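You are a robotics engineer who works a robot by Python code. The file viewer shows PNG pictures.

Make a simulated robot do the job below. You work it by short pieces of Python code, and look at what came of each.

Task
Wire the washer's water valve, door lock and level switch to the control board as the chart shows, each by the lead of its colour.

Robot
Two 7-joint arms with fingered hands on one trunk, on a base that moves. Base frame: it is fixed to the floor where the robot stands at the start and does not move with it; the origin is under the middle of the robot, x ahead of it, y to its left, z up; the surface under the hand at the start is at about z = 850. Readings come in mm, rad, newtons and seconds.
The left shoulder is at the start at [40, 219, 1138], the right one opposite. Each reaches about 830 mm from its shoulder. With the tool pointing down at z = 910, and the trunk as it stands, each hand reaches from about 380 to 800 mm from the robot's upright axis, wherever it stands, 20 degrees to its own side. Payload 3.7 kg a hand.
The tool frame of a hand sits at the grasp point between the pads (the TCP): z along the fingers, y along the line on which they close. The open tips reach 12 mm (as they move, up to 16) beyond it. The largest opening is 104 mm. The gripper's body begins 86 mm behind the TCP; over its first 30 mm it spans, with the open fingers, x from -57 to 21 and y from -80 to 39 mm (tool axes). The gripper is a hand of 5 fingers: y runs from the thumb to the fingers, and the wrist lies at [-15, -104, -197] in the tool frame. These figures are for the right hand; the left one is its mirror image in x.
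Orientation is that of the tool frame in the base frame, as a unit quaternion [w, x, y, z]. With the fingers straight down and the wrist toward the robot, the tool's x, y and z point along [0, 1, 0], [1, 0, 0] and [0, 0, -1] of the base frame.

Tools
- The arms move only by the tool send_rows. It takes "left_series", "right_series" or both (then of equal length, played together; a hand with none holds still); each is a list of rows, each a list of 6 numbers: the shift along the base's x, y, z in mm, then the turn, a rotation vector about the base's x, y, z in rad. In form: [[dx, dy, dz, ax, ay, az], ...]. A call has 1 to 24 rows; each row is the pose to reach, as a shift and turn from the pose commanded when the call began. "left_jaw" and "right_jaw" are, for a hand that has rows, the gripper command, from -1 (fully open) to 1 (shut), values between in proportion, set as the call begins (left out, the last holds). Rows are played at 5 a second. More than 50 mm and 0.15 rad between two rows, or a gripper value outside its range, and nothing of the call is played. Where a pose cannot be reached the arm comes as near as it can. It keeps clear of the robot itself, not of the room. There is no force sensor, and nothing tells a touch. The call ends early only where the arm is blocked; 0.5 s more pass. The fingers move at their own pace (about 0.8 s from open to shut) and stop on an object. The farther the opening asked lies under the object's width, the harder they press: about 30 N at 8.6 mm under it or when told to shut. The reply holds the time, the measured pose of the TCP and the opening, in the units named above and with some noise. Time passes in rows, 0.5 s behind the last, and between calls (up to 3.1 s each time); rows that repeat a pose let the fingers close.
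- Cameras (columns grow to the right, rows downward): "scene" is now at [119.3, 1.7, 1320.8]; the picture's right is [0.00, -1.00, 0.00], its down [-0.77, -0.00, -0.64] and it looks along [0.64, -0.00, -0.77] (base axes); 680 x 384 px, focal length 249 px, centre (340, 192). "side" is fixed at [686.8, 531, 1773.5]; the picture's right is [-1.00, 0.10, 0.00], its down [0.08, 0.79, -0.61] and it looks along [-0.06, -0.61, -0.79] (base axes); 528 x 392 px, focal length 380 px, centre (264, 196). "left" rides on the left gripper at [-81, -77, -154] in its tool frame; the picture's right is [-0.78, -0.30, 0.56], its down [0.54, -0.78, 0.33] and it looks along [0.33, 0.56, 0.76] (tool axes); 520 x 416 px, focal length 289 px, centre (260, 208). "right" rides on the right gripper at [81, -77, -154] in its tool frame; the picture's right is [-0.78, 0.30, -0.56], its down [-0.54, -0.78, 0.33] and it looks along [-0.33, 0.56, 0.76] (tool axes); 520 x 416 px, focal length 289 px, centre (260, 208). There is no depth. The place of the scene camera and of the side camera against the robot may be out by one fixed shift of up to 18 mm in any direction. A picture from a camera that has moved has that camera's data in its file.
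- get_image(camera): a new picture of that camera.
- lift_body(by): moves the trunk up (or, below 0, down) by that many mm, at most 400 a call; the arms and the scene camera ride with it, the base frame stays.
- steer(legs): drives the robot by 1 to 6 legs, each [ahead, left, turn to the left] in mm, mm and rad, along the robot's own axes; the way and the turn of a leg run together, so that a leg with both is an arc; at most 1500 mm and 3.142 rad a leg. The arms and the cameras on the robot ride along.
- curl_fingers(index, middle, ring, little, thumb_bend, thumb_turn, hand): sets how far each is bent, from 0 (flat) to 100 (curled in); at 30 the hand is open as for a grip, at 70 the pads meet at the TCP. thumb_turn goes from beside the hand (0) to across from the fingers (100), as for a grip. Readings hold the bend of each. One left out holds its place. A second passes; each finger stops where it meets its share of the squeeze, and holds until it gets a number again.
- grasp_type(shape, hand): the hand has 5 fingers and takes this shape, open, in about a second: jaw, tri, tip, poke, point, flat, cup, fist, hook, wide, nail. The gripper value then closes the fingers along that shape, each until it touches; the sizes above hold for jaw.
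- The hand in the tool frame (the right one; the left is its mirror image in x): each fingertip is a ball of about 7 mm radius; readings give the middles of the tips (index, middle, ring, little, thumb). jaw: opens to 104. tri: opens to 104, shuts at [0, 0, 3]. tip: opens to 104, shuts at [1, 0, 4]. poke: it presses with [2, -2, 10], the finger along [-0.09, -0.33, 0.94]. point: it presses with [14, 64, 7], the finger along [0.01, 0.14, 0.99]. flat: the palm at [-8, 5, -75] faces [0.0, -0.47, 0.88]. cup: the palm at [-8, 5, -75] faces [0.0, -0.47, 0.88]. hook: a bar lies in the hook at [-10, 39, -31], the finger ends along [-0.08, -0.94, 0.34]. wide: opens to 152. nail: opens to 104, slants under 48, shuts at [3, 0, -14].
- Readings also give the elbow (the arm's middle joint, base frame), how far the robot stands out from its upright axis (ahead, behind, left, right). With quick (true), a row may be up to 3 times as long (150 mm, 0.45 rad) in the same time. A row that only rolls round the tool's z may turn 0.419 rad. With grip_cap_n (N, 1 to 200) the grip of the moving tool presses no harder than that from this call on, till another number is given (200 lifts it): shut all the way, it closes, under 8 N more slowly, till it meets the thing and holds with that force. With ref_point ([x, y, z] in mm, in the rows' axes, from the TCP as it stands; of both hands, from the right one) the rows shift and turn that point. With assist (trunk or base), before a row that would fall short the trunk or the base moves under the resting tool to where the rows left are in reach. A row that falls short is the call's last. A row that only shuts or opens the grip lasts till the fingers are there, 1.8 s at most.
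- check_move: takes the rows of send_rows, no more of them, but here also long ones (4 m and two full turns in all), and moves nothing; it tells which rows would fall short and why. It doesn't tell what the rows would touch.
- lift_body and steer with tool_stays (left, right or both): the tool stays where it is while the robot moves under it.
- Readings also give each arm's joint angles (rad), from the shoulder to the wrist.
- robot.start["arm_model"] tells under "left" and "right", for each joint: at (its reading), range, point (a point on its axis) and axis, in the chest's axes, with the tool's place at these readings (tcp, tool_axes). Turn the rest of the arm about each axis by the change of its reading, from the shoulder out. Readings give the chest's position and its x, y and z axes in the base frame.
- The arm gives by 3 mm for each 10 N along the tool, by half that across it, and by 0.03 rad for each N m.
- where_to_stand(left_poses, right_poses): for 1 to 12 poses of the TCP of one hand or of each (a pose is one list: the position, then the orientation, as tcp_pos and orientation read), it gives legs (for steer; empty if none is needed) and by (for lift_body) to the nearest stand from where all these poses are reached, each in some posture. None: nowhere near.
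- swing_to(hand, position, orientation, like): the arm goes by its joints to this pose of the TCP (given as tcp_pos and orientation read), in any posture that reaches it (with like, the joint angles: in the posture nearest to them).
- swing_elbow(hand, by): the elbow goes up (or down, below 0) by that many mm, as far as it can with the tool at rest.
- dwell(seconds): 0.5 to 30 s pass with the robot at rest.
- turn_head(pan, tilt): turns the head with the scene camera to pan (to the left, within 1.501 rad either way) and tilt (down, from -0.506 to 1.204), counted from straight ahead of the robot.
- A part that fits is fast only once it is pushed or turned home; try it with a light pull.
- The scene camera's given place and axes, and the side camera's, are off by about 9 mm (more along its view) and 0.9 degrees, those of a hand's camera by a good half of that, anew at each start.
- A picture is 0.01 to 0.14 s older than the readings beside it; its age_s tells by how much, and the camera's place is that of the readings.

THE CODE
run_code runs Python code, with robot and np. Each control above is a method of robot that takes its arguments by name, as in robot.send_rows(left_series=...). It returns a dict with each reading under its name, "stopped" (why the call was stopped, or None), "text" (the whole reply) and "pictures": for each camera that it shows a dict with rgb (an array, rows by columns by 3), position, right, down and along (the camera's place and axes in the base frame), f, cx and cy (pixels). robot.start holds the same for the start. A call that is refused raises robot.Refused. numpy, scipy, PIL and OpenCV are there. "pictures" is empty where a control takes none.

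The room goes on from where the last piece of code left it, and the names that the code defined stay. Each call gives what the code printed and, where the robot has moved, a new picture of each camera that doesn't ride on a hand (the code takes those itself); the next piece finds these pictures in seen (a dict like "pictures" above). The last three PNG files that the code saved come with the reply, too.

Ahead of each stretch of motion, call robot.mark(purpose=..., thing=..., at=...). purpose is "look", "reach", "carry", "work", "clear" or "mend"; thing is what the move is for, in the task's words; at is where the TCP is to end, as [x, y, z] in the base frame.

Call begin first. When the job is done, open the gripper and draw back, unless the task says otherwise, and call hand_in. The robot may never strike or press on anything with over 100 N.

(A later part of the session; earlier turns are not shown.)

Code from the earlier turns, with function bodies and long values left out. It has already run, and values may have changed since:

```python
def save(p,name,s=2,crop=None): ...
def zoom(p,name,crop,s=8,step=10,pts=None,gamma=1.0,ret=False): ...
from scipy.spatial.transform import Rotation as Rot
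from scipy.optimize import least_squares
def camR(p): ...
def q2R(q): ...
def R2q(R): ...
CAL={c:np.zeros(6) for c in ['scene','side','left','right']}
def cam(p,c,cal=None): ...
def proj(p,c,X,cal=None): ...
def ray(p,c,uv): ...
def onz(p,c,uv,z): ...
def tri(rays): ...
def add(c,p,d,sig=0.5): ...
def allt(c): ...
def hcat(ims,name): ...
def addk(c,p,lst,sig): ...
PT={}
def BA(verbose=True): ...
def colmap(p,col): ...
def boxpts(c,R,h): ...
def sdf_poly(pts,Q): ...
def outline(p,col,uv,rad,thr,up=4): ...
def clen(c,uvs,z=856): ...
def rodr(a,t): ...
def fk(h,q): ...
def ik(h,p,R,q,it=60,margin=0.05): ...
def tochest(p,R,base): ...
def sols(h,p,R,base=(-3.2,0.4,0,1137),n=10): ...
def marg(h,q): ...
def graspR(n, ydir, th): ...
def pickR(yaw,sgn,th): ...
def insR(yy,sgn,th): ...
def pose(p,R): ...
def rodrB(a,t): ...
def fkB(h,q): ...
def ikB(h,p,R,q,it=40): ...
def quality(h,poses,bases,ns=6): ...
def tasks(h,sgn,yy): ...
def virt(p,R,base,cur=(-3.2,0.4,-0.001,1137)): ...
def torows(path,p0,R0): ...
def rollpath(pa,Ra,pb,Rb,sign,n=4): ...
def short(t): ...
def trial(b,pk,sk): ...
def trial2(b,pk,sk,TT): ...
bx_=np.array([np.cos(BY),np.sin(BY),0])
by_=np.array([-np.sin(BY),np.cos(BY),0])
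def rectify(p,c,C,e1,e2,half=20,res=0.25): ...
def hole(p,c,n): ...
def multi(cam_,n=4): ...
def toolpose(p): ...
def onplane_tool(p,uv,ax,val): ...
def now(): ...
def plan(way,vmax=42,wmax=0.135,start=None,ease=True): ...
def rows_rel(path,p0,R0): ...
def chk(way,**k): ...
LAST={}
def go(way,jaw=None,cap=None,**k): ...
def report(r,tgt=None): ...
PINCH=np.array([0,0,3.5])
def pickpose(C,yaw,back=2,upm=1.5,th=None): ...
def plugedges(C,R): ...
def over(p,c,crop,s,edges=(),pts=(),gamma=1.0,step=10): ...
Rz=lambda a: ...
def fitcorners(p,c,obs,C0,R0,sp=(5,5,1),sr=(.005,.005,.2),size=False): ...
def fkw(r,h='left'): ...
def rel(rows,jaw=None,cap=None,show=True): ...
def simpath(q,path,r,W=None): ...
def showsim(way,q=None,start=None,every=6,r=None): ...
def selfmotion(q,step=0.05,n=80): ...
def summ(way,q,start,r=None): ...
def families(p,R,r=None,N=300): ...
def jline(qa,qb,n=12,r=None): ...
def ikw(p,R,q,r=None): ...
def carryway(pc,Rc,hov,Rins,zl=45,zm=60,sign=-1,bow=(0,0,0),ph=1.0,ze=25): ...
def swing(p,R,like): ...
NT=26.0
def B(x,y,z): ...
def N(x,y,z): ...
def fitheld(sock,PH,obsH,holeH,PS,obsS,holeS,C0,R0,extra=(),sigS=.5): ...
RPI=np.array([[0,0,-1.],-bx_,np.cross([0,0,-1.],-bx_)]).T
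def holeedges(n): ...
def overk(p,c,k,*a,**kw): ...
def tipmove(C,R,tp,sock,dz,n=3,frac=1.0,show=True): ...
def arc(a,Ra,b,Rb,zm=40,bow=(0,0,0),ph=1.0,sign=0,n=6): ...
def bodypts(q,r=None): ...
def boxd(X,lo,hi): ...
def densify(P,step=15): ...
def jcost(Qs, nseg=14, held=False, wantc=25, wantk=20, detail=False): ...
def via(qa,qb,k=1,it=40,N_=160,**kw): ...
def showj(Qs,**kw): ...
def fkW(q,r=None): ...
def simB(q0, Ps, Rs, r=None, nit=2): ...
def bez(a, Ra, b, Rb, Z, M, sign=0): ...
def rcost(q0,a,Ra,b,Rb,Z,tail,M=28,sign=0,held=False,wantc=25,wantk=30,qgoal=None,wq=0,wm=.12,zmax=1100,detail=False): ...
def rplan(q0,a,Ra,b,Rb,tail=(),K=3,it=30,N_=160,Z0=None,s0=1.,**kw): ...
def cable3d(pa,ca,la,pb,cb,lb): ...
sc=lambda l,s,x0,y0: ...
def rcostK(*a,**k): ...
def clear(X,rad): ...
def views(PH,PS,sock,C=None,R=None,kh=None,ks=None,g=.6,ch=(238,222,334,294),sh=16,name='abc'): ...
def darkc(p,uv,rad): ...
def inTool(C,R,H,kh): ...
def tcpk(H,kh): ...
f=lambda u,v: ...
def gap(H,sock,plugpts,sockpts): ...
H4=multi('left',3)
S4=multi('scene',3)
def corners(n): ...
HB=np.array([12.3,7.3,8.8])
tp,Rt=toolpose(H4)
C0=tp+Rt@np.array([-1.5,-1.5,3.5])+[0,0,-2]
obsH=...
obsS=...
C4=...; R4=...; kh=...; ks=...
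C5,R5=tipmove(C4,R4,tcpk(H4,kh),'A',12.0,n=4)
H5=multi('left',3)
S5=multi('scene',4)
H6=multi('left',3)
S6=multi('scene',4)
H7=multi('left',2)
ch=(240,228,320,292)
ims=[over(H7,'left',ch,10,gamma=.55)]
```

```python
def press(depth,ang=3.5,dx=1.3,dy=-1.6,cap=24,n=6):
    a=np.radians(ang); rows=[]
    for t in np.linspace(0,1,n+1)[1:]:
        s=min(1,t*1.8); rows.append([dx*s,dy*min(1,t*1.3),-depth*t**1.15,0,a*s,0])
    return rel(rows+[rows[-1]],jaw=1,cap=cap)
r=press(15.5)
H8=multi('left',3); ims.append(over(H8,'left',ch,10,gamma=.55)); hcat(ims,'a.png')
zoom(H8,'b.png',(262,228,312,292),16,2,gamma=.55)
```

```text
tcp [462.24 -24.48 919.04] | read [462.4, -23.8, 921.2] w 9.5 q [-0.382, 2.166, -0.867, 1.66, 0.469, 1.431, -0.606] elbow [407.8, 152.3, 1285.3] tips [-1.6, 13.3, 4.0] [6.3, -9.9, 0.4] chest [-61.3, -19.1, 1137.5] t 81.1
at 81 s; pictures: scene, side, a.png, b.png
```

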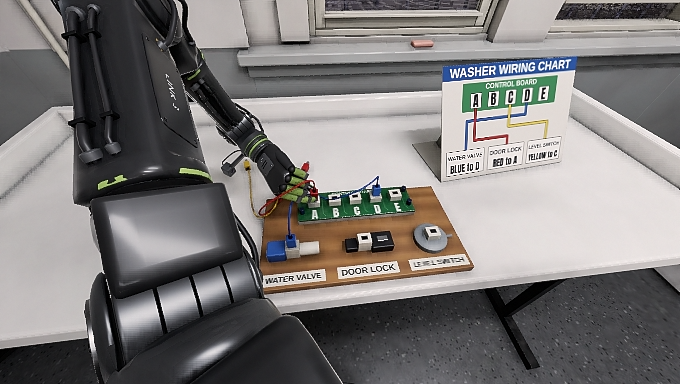

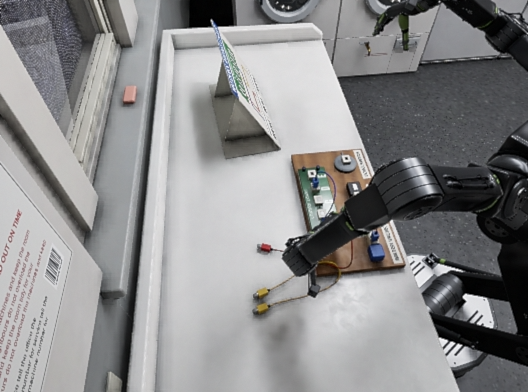

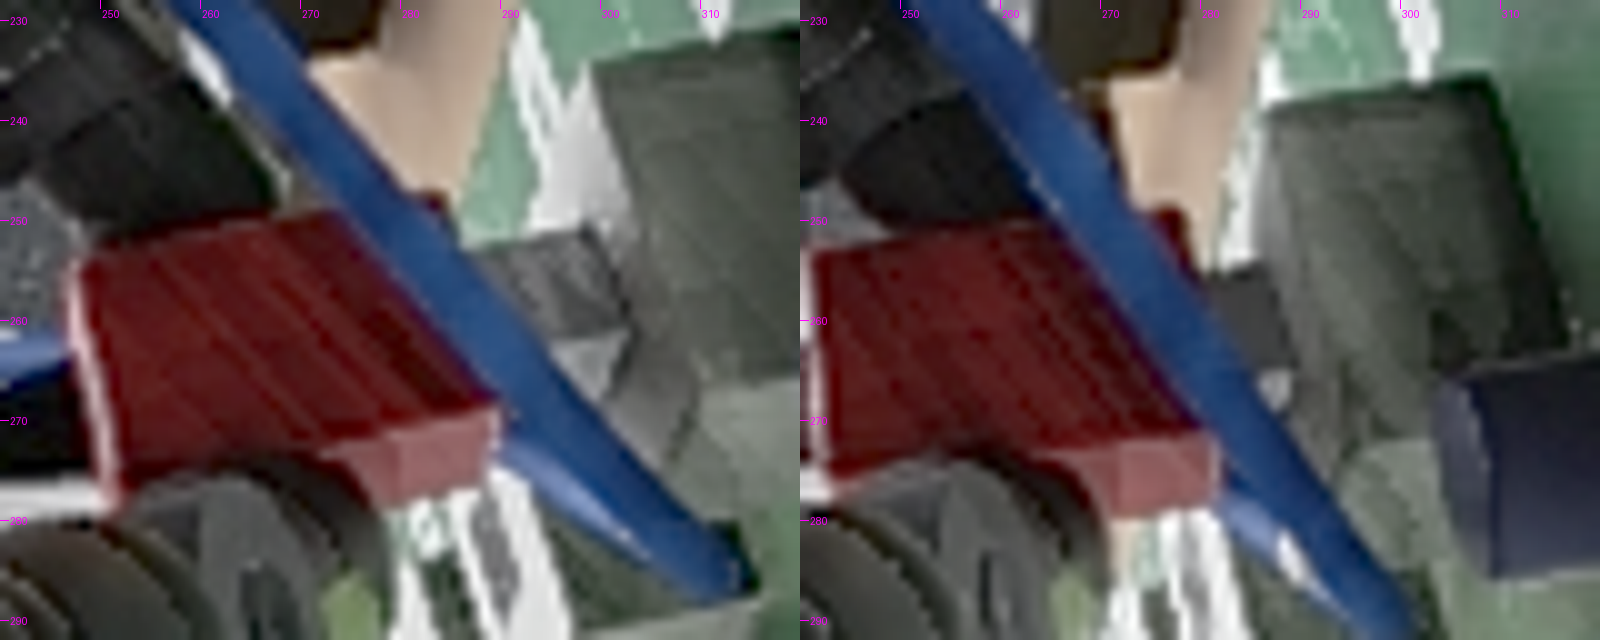

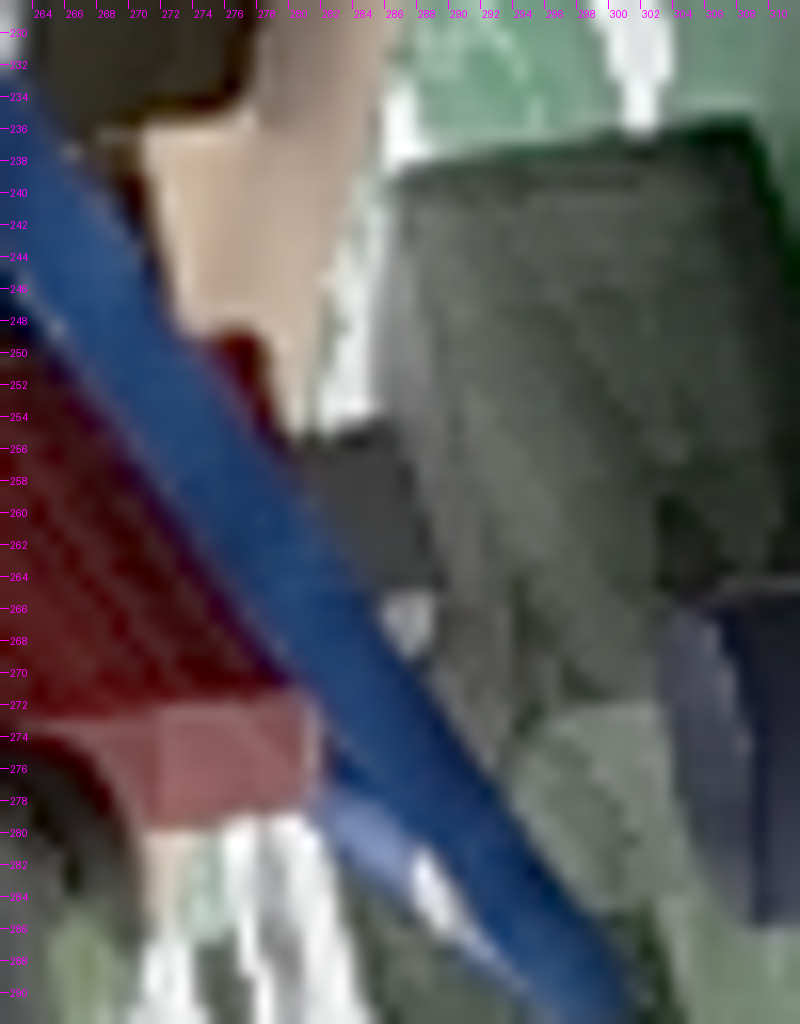

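```python
a=np.radians(1)
r=rel([[.5,.6,0,0,1.5*a,2*a],[1,1.2,0,0,3*a,4*a],[1.2,1.6,-.5,0,4*a,5.5*a],[1.2,1.6,-.5,0,4*a,5.5*a]],jaw=1,cap=19)
H9=multi('left',3); ch=(236,228,316,292); hcat([over(H8,'left',ch,10,gamma=.55),over(H9,'left',ch,10,gamma=.55)],'a.png')
```

```text
tcp [462.64 -23.58 917.81] | read [463.6, -24.8, 919.2] w 9.5 q [-0.386, 2.154, -0.901, 1.674, 0.541, 1.44, -0.572] elbow [411.5, 158.8, 1285.3] tips [-0.2, 12.9, 4.6] [8.0, -9.6, 0.7] chest [-61.7, -19.1, 1138.2] t 82.0
at 82 s; pictures: scene, side, a.png
```

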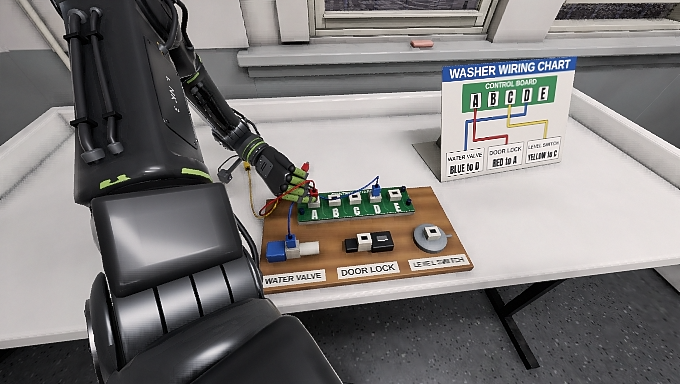

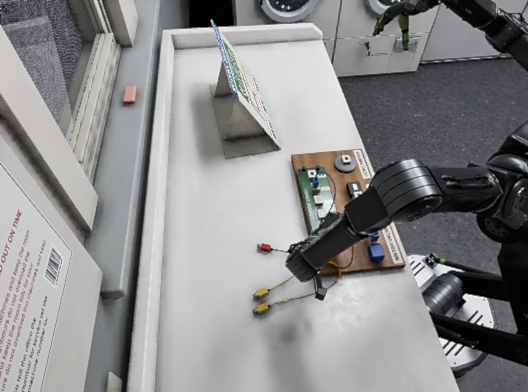

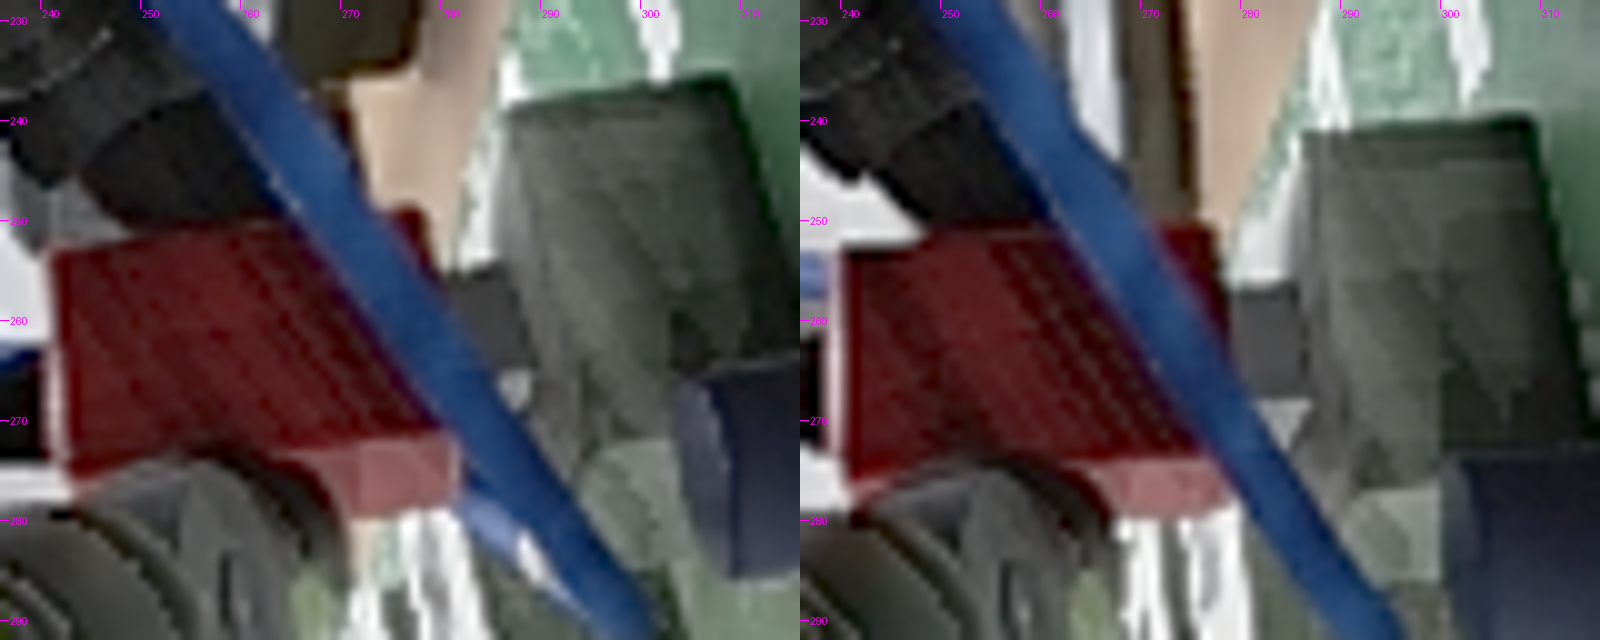

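```python
robot.mark(purpose='mend',thing='red plug stalled half way in A',at=[462,-24,929])
a=np.radians(1)
Rundo=Rot.from_rotvec([0,3.5*a,0]).inv()*Rot.from_rotvec([0,4*a,5.5*a]).inv()
h1=Rot.from_rotvec(Rundo.as_rotvec()*.5)
rel([[-.8,0,5]+list(h1.as_rotvec()*.5),[-1.5,0,9]+list(h1.as_rotvec())],show=False)
Rtot=Rot.from_rotvec([22*a,0,0])*Rundo*h1.inv()
rv=Rtot.as_rotvec(); d=np.array([-1,-.95,7.7+.8])
rows=[list(d*t*.3)+list(rv*0) for t in (1,)]+[list(d*(.3+.7*t))+list(rv*t) for t in (.2,.47,.75,1)]
print(short(robot.check_move(left_series=[[float(v) for v in x] for x in rows])['text']))
r=rel(rows,jaw=0.56)
H10=multi('left',3); S10=multi('scene',3)
tp,Rt=toolpose(H10); tips=[tp+Rt@np.array(LAST['left_fingertips'][i]) for i in (0,4)]
zoom(H10,'a.png',(225,215,325,305),12,5,[proj(H10,'left',t) for t in tips],gamma=.55)
zoom(S10,'b.png',(280,160,340,215),16,5,gamma=.7)
```

```text
every row is in reach | 
tcp [461.83 -24.34 927.98] | read [462.3, -24.7, 928.6] w 23.1 q [-0.403, 2.419, -0.794, 1.778, 0.367, 1.248, -0.297] elbow [384.9, 102.4, 1339.5] tips [-0.5, 18.4, 3.4] [-0.4, -20.0, 3.2] chest [-58.5, -20.1, 1137.3] t 84.3
at 84 s; pictures: scene, side, a.png, b.png
```

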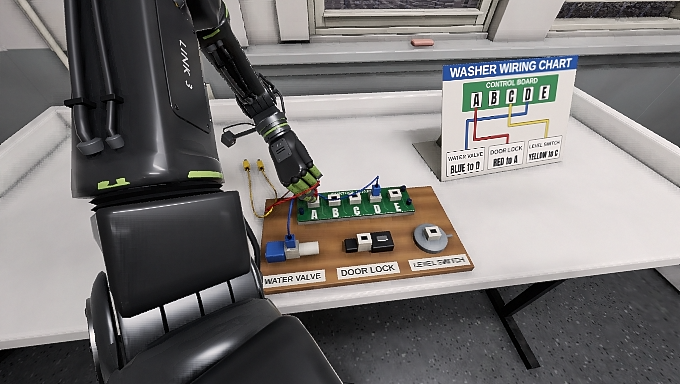

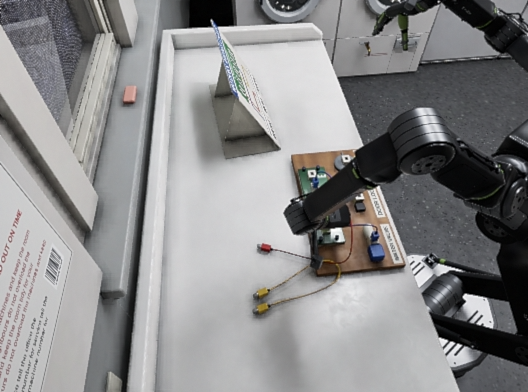

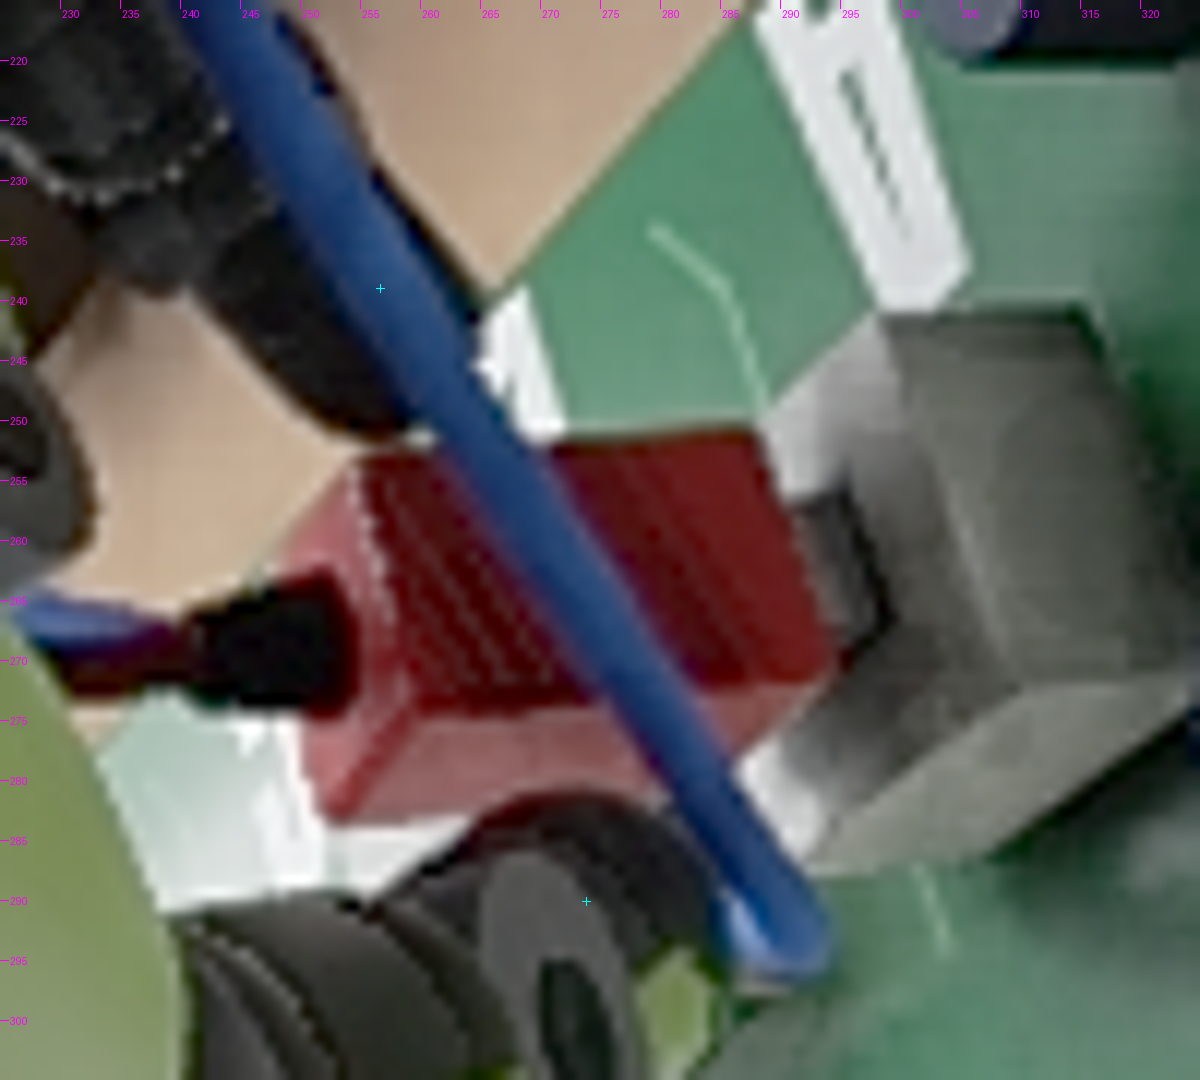

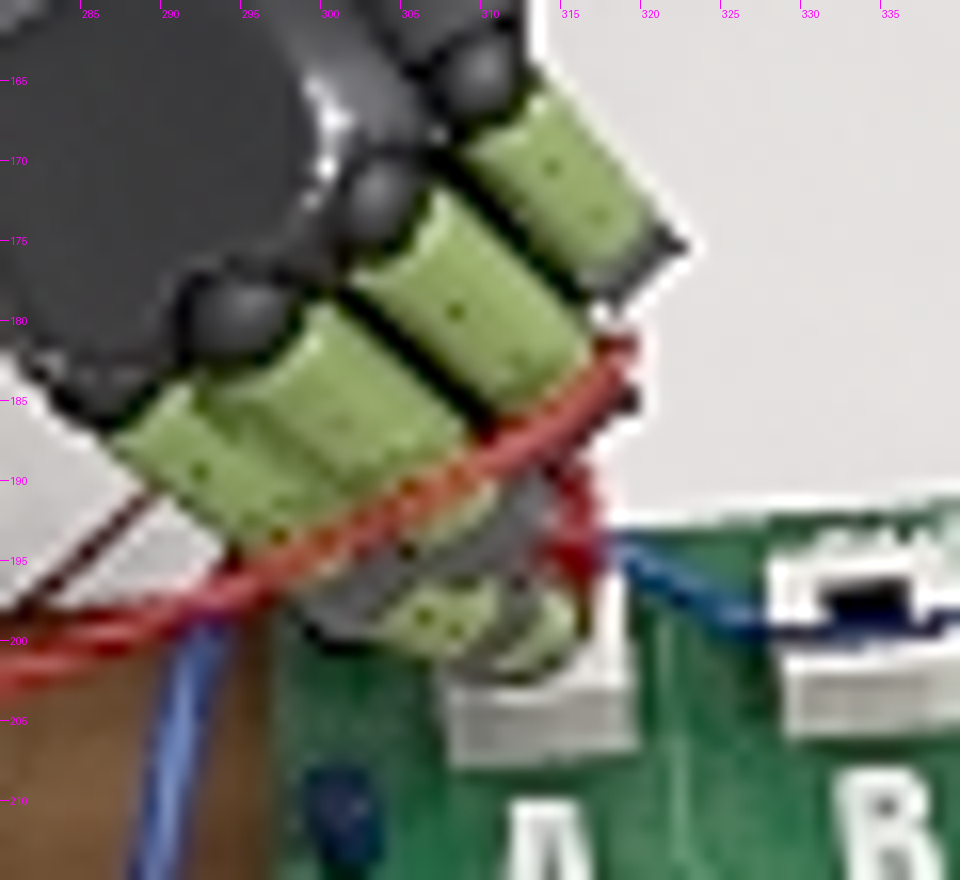

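```python
import inspect
print(now())
print({k:v for k,v in LAST.items() if k not in ('pictures','text')})
```

```text
(array([461.83, -24.34, 927.98]), array([[ 0.09, -1.  ,  0.03],
       [-0.86, -0.09, -0.5 ],
       [ 0.5 ,  0.01, -0.87]]))
{'stopped': None, 'clock': 84.3, 'left_tcp_pos': [462.3, -24.7, 928.6], 'left_orientation': [0.18, 0.716, -0.648, 0.187], 'left_gripper_width': 23.1, 'left_shape': 'tip', 'left_bend': [60.0, 93.0, 95.0, 96.0, 60.0, 100.0], 'left_fingertips': [[-0.5, 18.4, 3.4], [9.6, -3.0, -46.5], [24.7, -6.4, -56.2], [35.9, -7.8, -62.1], [-0.4, -20.0, 3.2]], 'left_joint angles': [-0.403, 2.419, -0.794, 1.778, 0.367, 1.248, -0.297], 'left_elbow': [384.9, 102.4, 1339.5], 'right_tcp_pos': [185.6, -548.8, 1139.8], 'right_orientation': [-0.001, 0.958, 0.286, -0.002], 'right_gripper_width': 103.7, 'right_shape': 'jaw', 'right_bend': [30.0, 30.0, 30.0, 30.0, 30.0, 97.0], 'right_fingertips': [[6.2, 57.9, 2.7], [-11.0, 59.3, 4.1], [-28.3, 59.0, -0.7], [-42.9, 57.2, -18.6], [0.5, -59.3, 1.9]], 'right_joint angles': [1.682, 0.342, -1.054, 1.403, -2.128, 1.766, -2.271], 'right_elbow': [-134.5, -471.5, 1180.5], "left joints allow a turn about the tool's z of": [2.443, -2.618], 'trunk travel left (down, up)': [-375.0, 96.0], 'robot x, y, heading': [-60.3, -19.5, -0.995], 'stands out': [655.0, 360.0, 628.0, 385.0], 'chest position': [-58.5, -20.1, 1137.3], 'chest axes': [[0.5483, -0.8363, -0.0018], [0.8363, 0.5483, -0.0016], [0.0024, -0.0006, 1.0]], 'head pan, tilt': [0.901, 0.798]}
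at 84 s; pictures: none, as the robot has not moved
```

```python
H=multi('left',4); S=multi('scene',4); Sd=multi('side',4)
zoom(H,'a.png',(200,190,360,320),s=6,step=10,gamma=0.7)
save(S,'b.png',2)
save(Sd,'c.png',2)
```

```text
at 84 s; pictures: a.png, b.png, c.png
```

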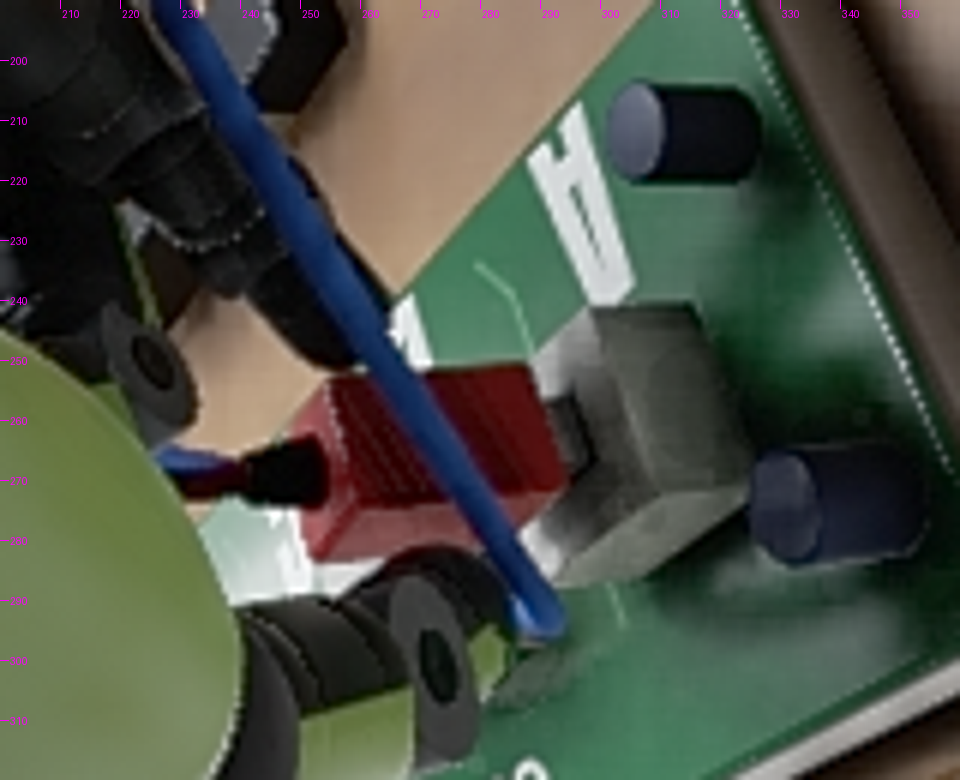

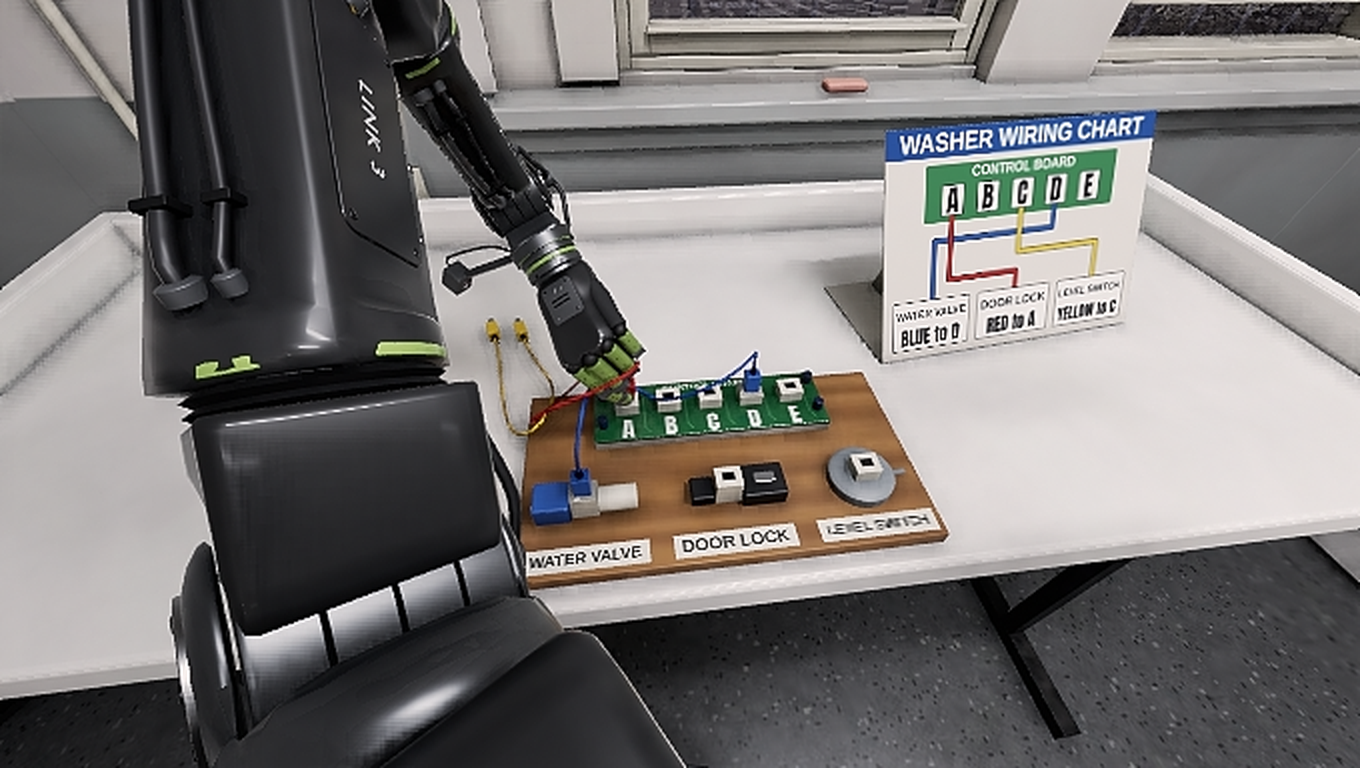

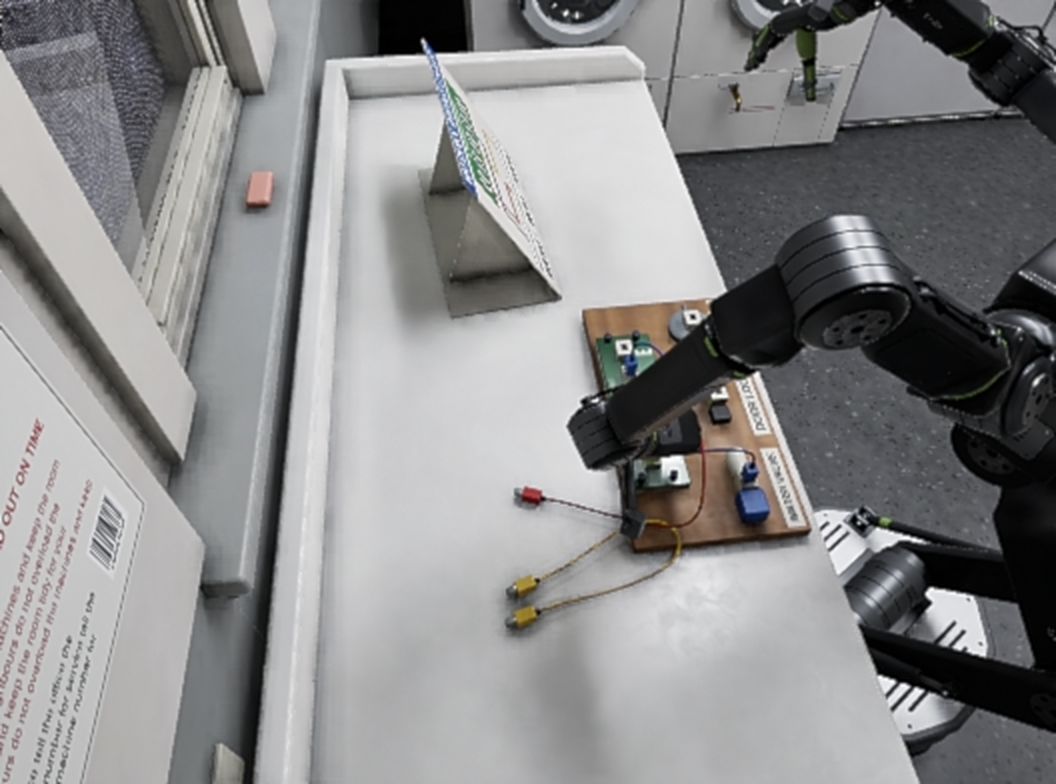

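```python
robot.mark(purpose='work',thing='red lead plug into control board socket A',at=[462,-25,918])
rel([[0,0,0],[0,0,0],[0,0,0]],jaw=1,cap=16)
H0=multi('left',3)
rows=[[0.3,-0.3,-2.5],[1.0,-0.8,-5],[1.2,-1.6,-7.5],[0.2,-2.2,-9.5],[-0.6,-1.6,-11],[0.2,-1.0,-12.5],[0.8,-1.6,-13.5],[0.8,-1.6,-13.5]]
rel(rows,jaw=1,cap=16)
H=multi('left',4)
a=zoom(H0,'a.png',(225,225,335,310),s=9,step=10,gamma=0.6)
b=zoom(H,'b.png',(225,225,335,310),s=9,step=10,gamma=0.6)
print(LAST['left_fingertips'],LAST['left_tcp_pos'])
```

```text
tcp [459.22 -25.04 927.86] | read [461.1, -26.1, 929.1] w 8.2 q [-0.403, 2.417, -0.796, 1.778, 0.368, 1.25, -0.297] elbow [384.9, 102.4, 1339.5] tips [-1.3, 11.0, 5.7] [0.3, -14.1, 3.5] chest [-58.9, -20.1, 1137.3] t 86.0
tcp [460.77 -25.06 924.69] | read [461.4, -25.8, 925.5] w 8.8 q [-0.372, 2.367, -0.775, 1.763, 0.314, 1.232, -0.255] elbow [388.0, 116.3, 1331.6] tips [-1.3, 11.0, 5.7] [2.5, -12.8, 2.1] chest [-63.3, -19.2, 1136.2] t 87.7
[[-1.3, 11.0, 5.7], [8.0, -2.1, -59.2], [25.8, -4.7, -66.7], [37.2, -6.5, -70.0], [2.5, -12.8, 2.1]] [461.4, -25.8, 925.5]
at 88 s; pictures: scene, side, a.png, b.png
```

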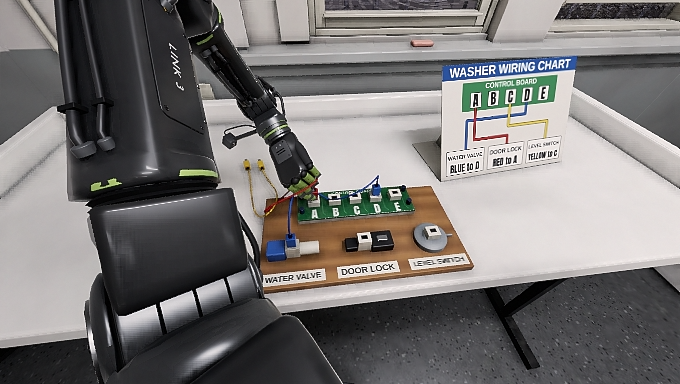

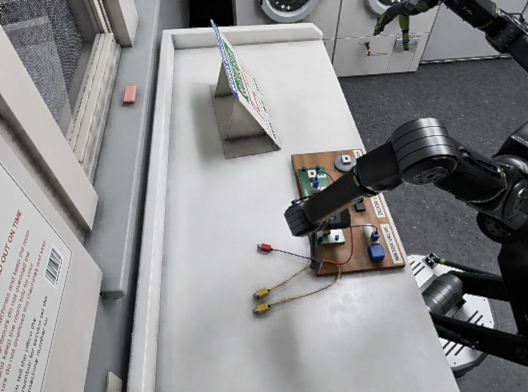

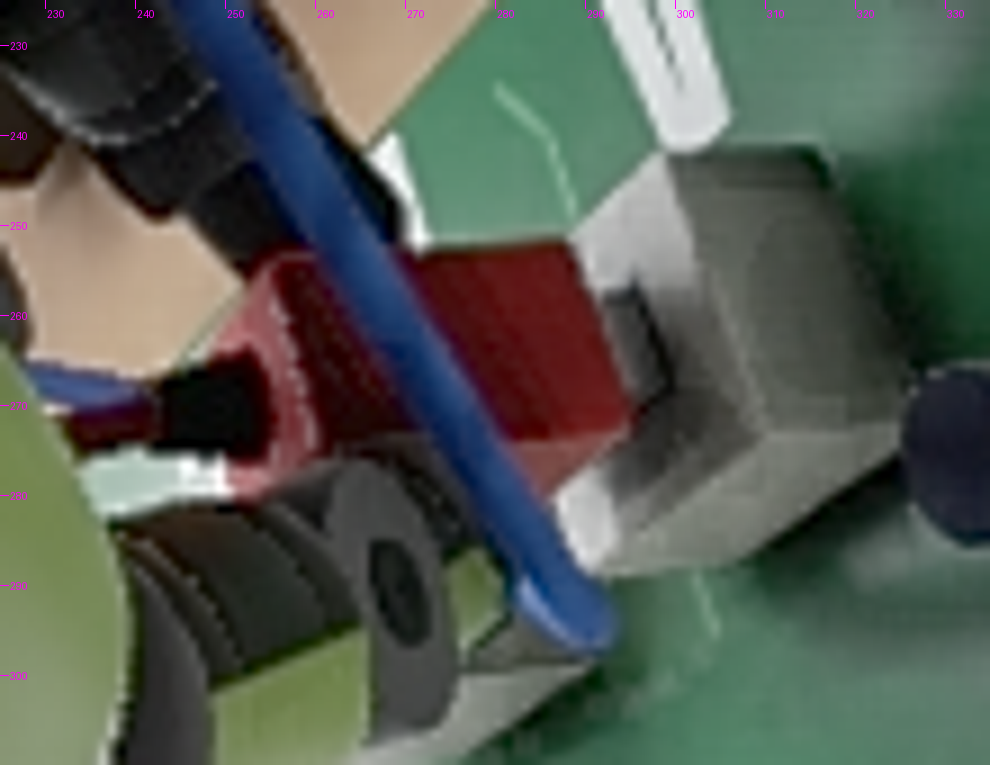

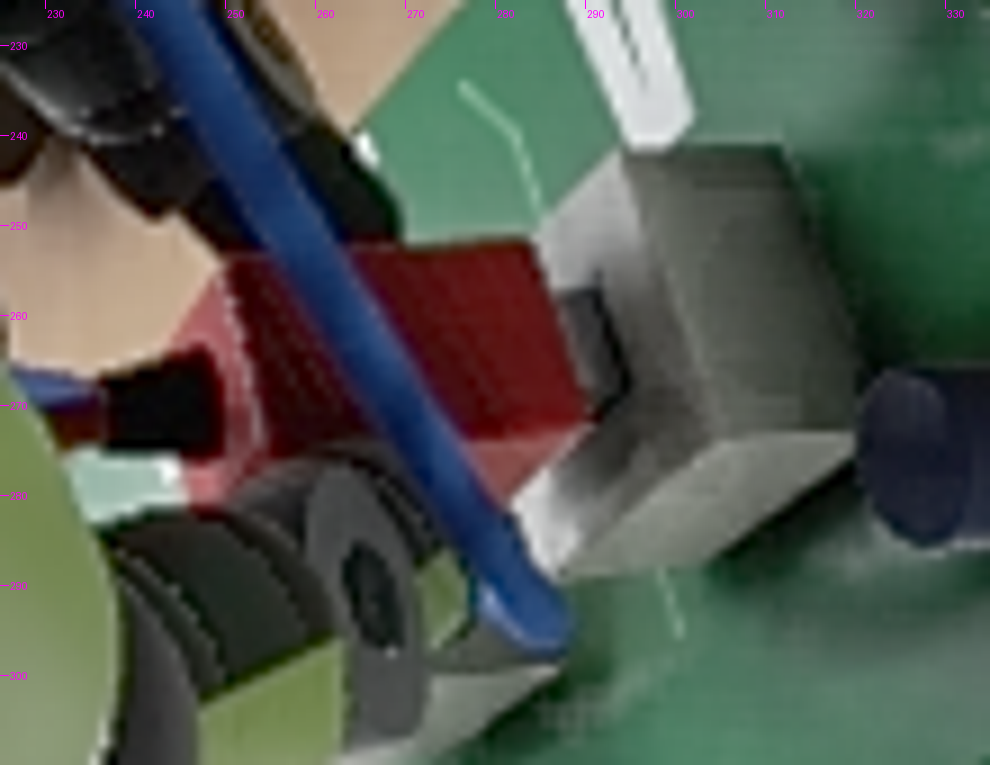

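```python
print(RPI, HB, NT, PINCH)
def plugfit(H,sock,plugpts,sockpts,g0=7):
    # plugpts: ((sx,sy,top?),uv) in world-like board axes
    def res(x):
        k=CAL['left'].copy(); k[:3]+=x[:3]
        Rt=Rot.from_rotvec(x[6:9]).as_matrix()
        base=PT[sock]+[x[4],x[5],x[3]]; r=[]
        for (i,j,t),uv in plugpts: r+=list((proj(H,'left',base+Rt@(i*7.3*bx_+j*8.8*by_+np.array([0,0,24.6*t])),k)-uv)/.4)
        for (i,j),uv in sockpts: r+=list((proj(H,'left',PT[sock]+i*12*bx_+j*14*by_,k)-uv)/.4)
        return np.r_[r,(x[:3]-[-1.5,-1.7,2.5])/3,x[4:6]/1.0,x[6:9]/.12]
    o=least_squares(res,np.r_[0,0,0,g0,0,0,0,0,0]); x=o.x; sd=np.sqrt(np.diag(np.linalg.inv(o.jac.T@o.jac)))
    print(sock,'gap %.2f'%x[3],'xy',x[4:6],'tilt',np.degrees(x[6:9]),'sd',np.degrees(sd[6:9]),'cam',x[:3],'res',o.fun[:-8]*.4)
    return x
zoom(H,'a.png',(240,235,325,300),s=13,step=5,gamma=0.55)
zoom(H0,'b.png',(244,235,329,300),s=13,step=5,gamma=0.55)
```

```text
[[ 0.   -1.   -0.02]
 [ 0.   -0.02  1.  ]
 [-1.   -0.    0.  ]] [12.3  7.3  8.8] 26.0 [0.  0.  3.5]
at 88 s; pictures: a.png, b.png
```

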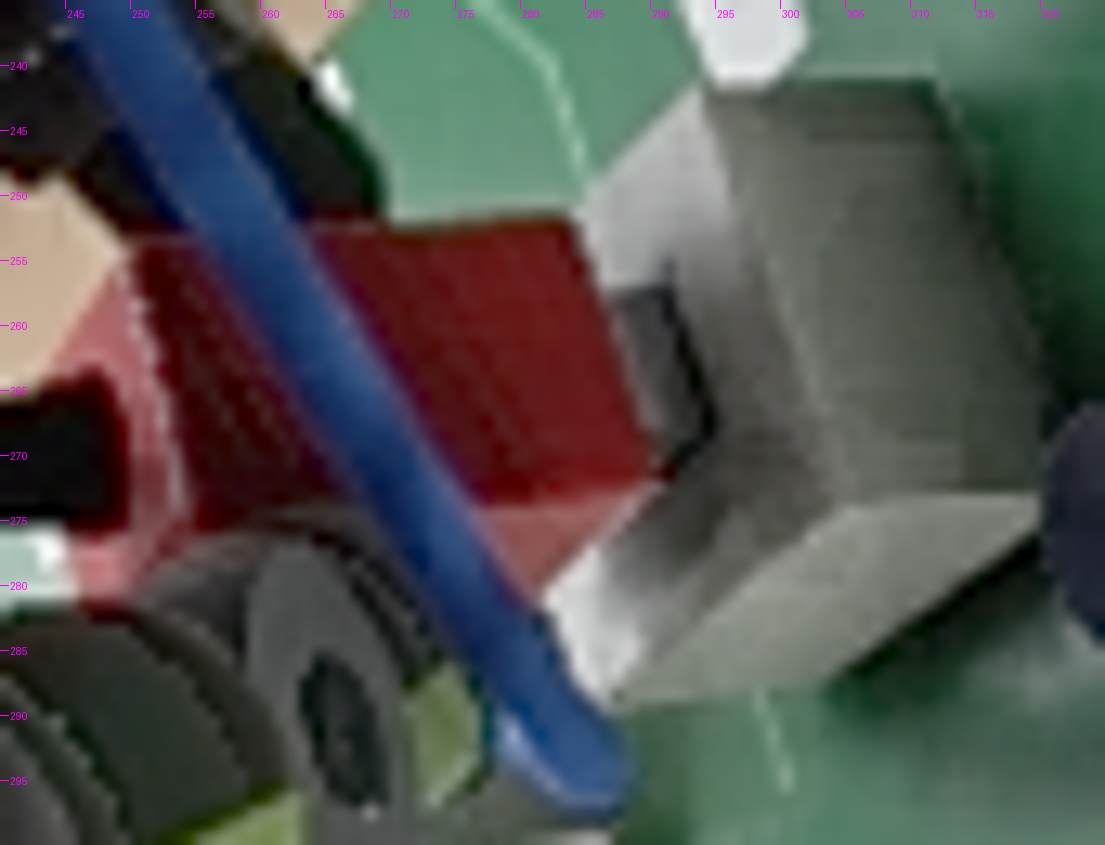

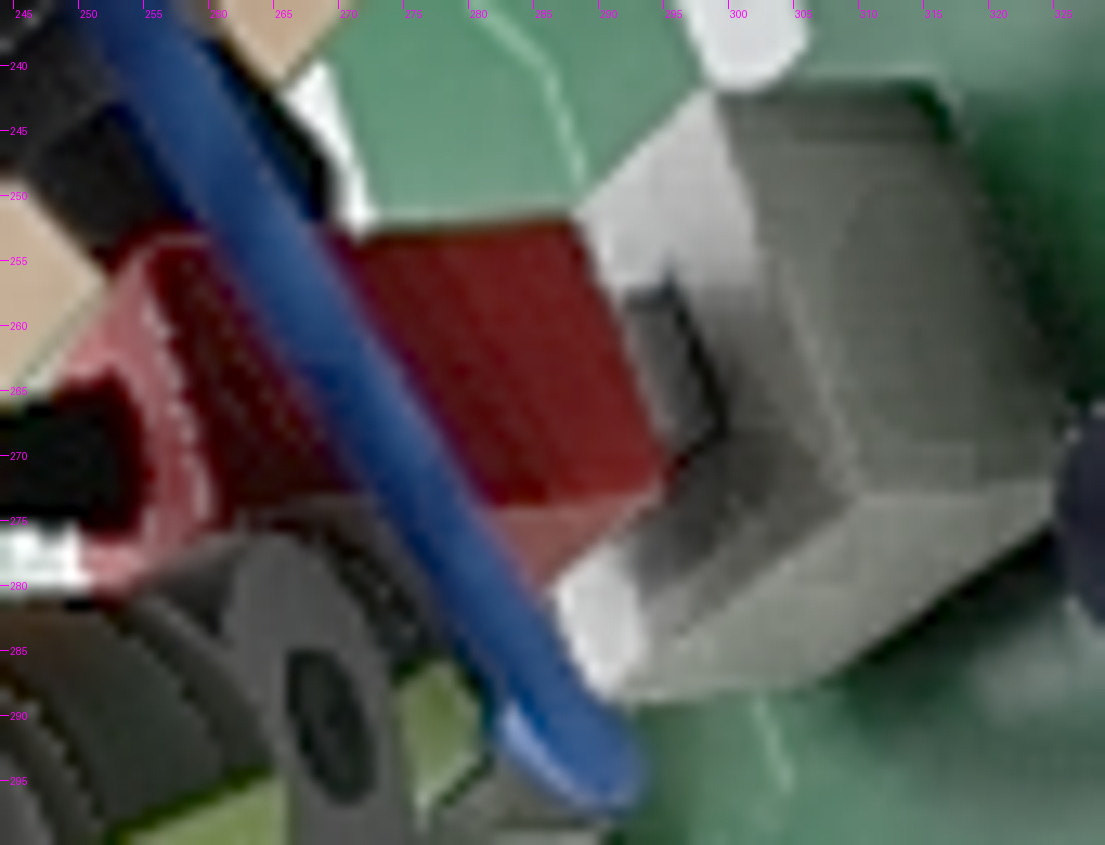

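```python
x1=plugfit(H,'A',[((-1,1,0),(283.8,251.4)),((1,1,0),(291,272.1)),((-1,1,1),(249.3,253.2)),((1,1,1),(254.8,276.0))],[((-1,1),(293.7,241.9)),((1,1),(304.3,273.6)),((1,-1),(287,289))])
x0=plugfit(H0,'A',[((-1,1,0),(288.2,251.4)),((1,1,0),(295.6,272.0)),((-1,1,1),(255.0,253.2)),((1,1,1),(260.8,275.5))],[((-1,1),(298.5,242)),((1,1),(309.7,273.0)),((1,-1),(291.5,289))])
print(toolpose(H0),toolpose(H))
```

```text
A gap 7.59 xy [0.76 1.65] tilt [ 5.9  -1.11 -1.64] sd [1.65 0.75 1.88] cam [-1.96 -2.32 -1.67] res [ 0.21 -0.02 -1.05 -0.32  0.7   0.79  0.05 -0.41  0.27 -0.75  1.26 -0.02 -1.58  0.76]
A gap 8.08 xy [0.74 1.25] tilt [ 4.38 -0.43 -1.23] sd [1.52 0.72 1.79] cam [-2.48 -1.   -2.63] res [ 0.26  0.09 -0.86 -0.39  0.52  0.62  0.01 -0.3   0.5  -0.78  0.99  0.37 -1.54  0.4 ]
(array([459.22, -25.04, 927.86]), array([[ 0.09, -1.  ,  0.03],
       [-0.86, -0.09, -0.5 ],
       [ 0.5 ,  0.02, -0.86]])) (array([460.77, -25.06, 924.69]), array([[ 0.08, -1.  ,  0.03],
       [-0.86, -0.09, -0.51],
       [ 0.51,  0.02, -0.86]]))
at 88 s; pictures: none, as the robot has not moved
```

```python
p,R,ps=fkw(LAST); print(p,LAST['left_tcp_pos'])
r0={'left_joint angles':[-0.403, 2.419, -0.794, 1.778, 0.367, 1.248, -0.297],'chest position':[-58.5, -20.1, 1137.3],'chest axes':[[0.5483, -0.8363, -0.0018], [0.8363, 0.5483, -0.0016], [0.0024, -0.0006, 1.0]]}
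p0,R0_,ps0=fkw(r0); print(p0,[462.3, -24.7, 928.6]); print('fk delta',p-p0,np.degrees(Rot.from_matrix(R@R0_.T).as_rotvec()))
print(ps-ps0)
qa=Rot.from_quat(np.roll([0.18, 0.716, -0.648, 0.187],-1)); qb=Rot.from_quat(np.roll(LAST['left_orientation'],-1)); print(np.degrees((qb*qa.inv()).as_rotvec()))
```

```text
[459.31 -23.96 926.71] [461.4, -25.8, 925.5]
[461.3  -24.45 931.37] [462.3, -24.7, 928.6]
fk delta [-1.99  0.49 -4.66] [-0.54  0.03 -0.04]
[[-4.8   0.9  -0.71]
 [-4.8   0.9  -0.57]
 [-3.76  5.69 -2.68]
 [-1.57 16.   -7.68]
 [-1.66 12.13 -7.17]
 [-1.85  2.09 -5.62]
 [-1.88  1.75 -5.37]]
[-0.66 -0.27 -0.27]
at 88 s; pictures: none, as the robot has not moved
```

```python
xy=[(0,-1.5),(1.3,-2.4),(2.5,-1.3),(2.5,0.6),(1.2,2.1),(-0.7,2.3),(-2.0,1.2),(-2.3,-0.6),(-1.3,-2.0),(0,-1.2),(0.2,-0.6)]
rows=[[x,y,-0.3*(i+1),0,np.radians(1.2*x),0] for i,(x,y) in enumerate(xy)]
rel(rows,jaw=1,cap=20)
H=multi('left',4)
zoom(H,'a.png',(225,225,335,310),s=9,step=10,gamma=0.6)
print(LAST['left_fingertips'],LAST['left_tcp_pos'])
```

```text
tcp [460.61 -24.17 921.33] | read [462.3, -24.1, 921.3] w 7.6 q [-0.372, 2.351, -0.77, 1.761, 0.302, 1.225, -0.251] elbow [390.8, 119.2, 1330.4] tips [-1.3, 11.0, 5.7] [2.0, -13.3, 2.4] chest [-61.2, -18.6, 1135.6] t 90.2
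[[-1.3, 11.0, 5.7], [8.0, -2.1, -59.2], [25.8, -4.7, -66.7], [37.2, -6.5, -70.0], [2.0, -13.3, 2.4]] [462.3, -24.1, 921.3]
at 90 s; pictures: scene, side, a.png
```

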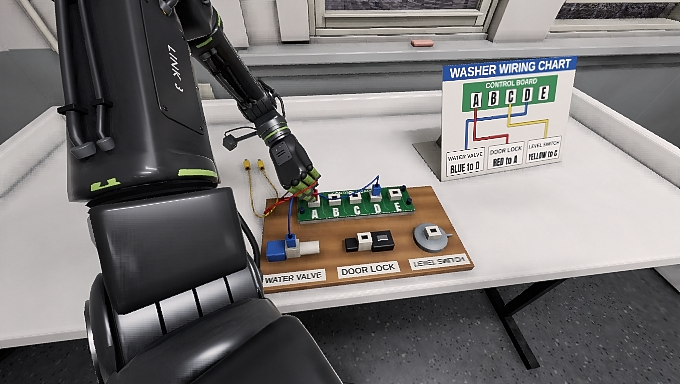

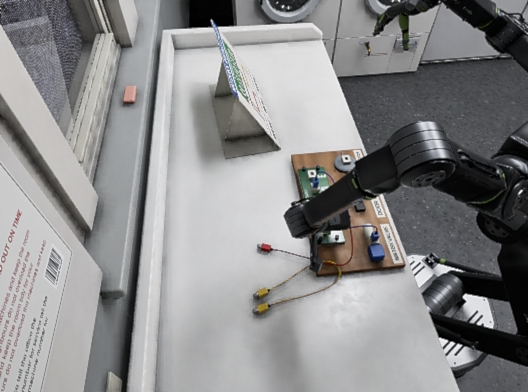

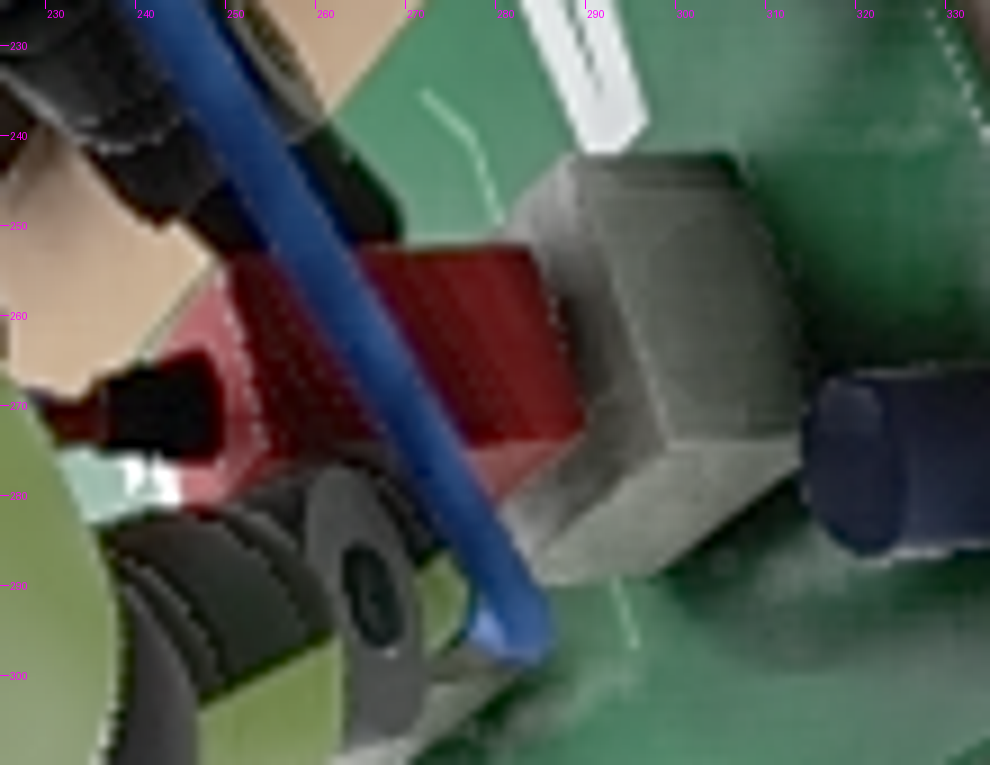

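```python
xy=[(1.0,-0.6),(1.4,0.6),(0.5,1.5),(-0.8,1.3),(-1.3,0.2),(-0.6,-0.4),(0,0.3)]
rows=[[x,y,-0.72*(i+1),0,np.radians(1.0*x),0] for i,(x,y) in enumerate(xy)]
rel(rows,jaw=1,cap=20)
H=multi('left',4)
zoom(H,'a.png',(240,235,325,300),s=13,step=5,gamma=0.55)
print(LAST['left_fingertips'],LAST['left_tcp_pos'])
```

```text
tcp [462.07 -22.96 919.  ] | read [461.3, -22.8, 920.0] w 7.6 q [-0.372, 2.342, -0.768, 1.758, 0.3, 1.22, -0.25] elbow [391.0, 121.2, 1327.9] tips [-1.3, 11.0, 5.7] [4.2, -13.2, 1.9] chest [-62.5, -18.9, 1136.8] t 91.8
[[-1.3, 11.0, 5.7], [8.0, -2.1, -59.2], [25.8, -4.7, -66.7], [37.2, -6.5, -70.0], [4.2, -13.2, 1.9]] [461.3, -22.8, 920.0]
at 92 s; pictures: scene, side, a.png
```

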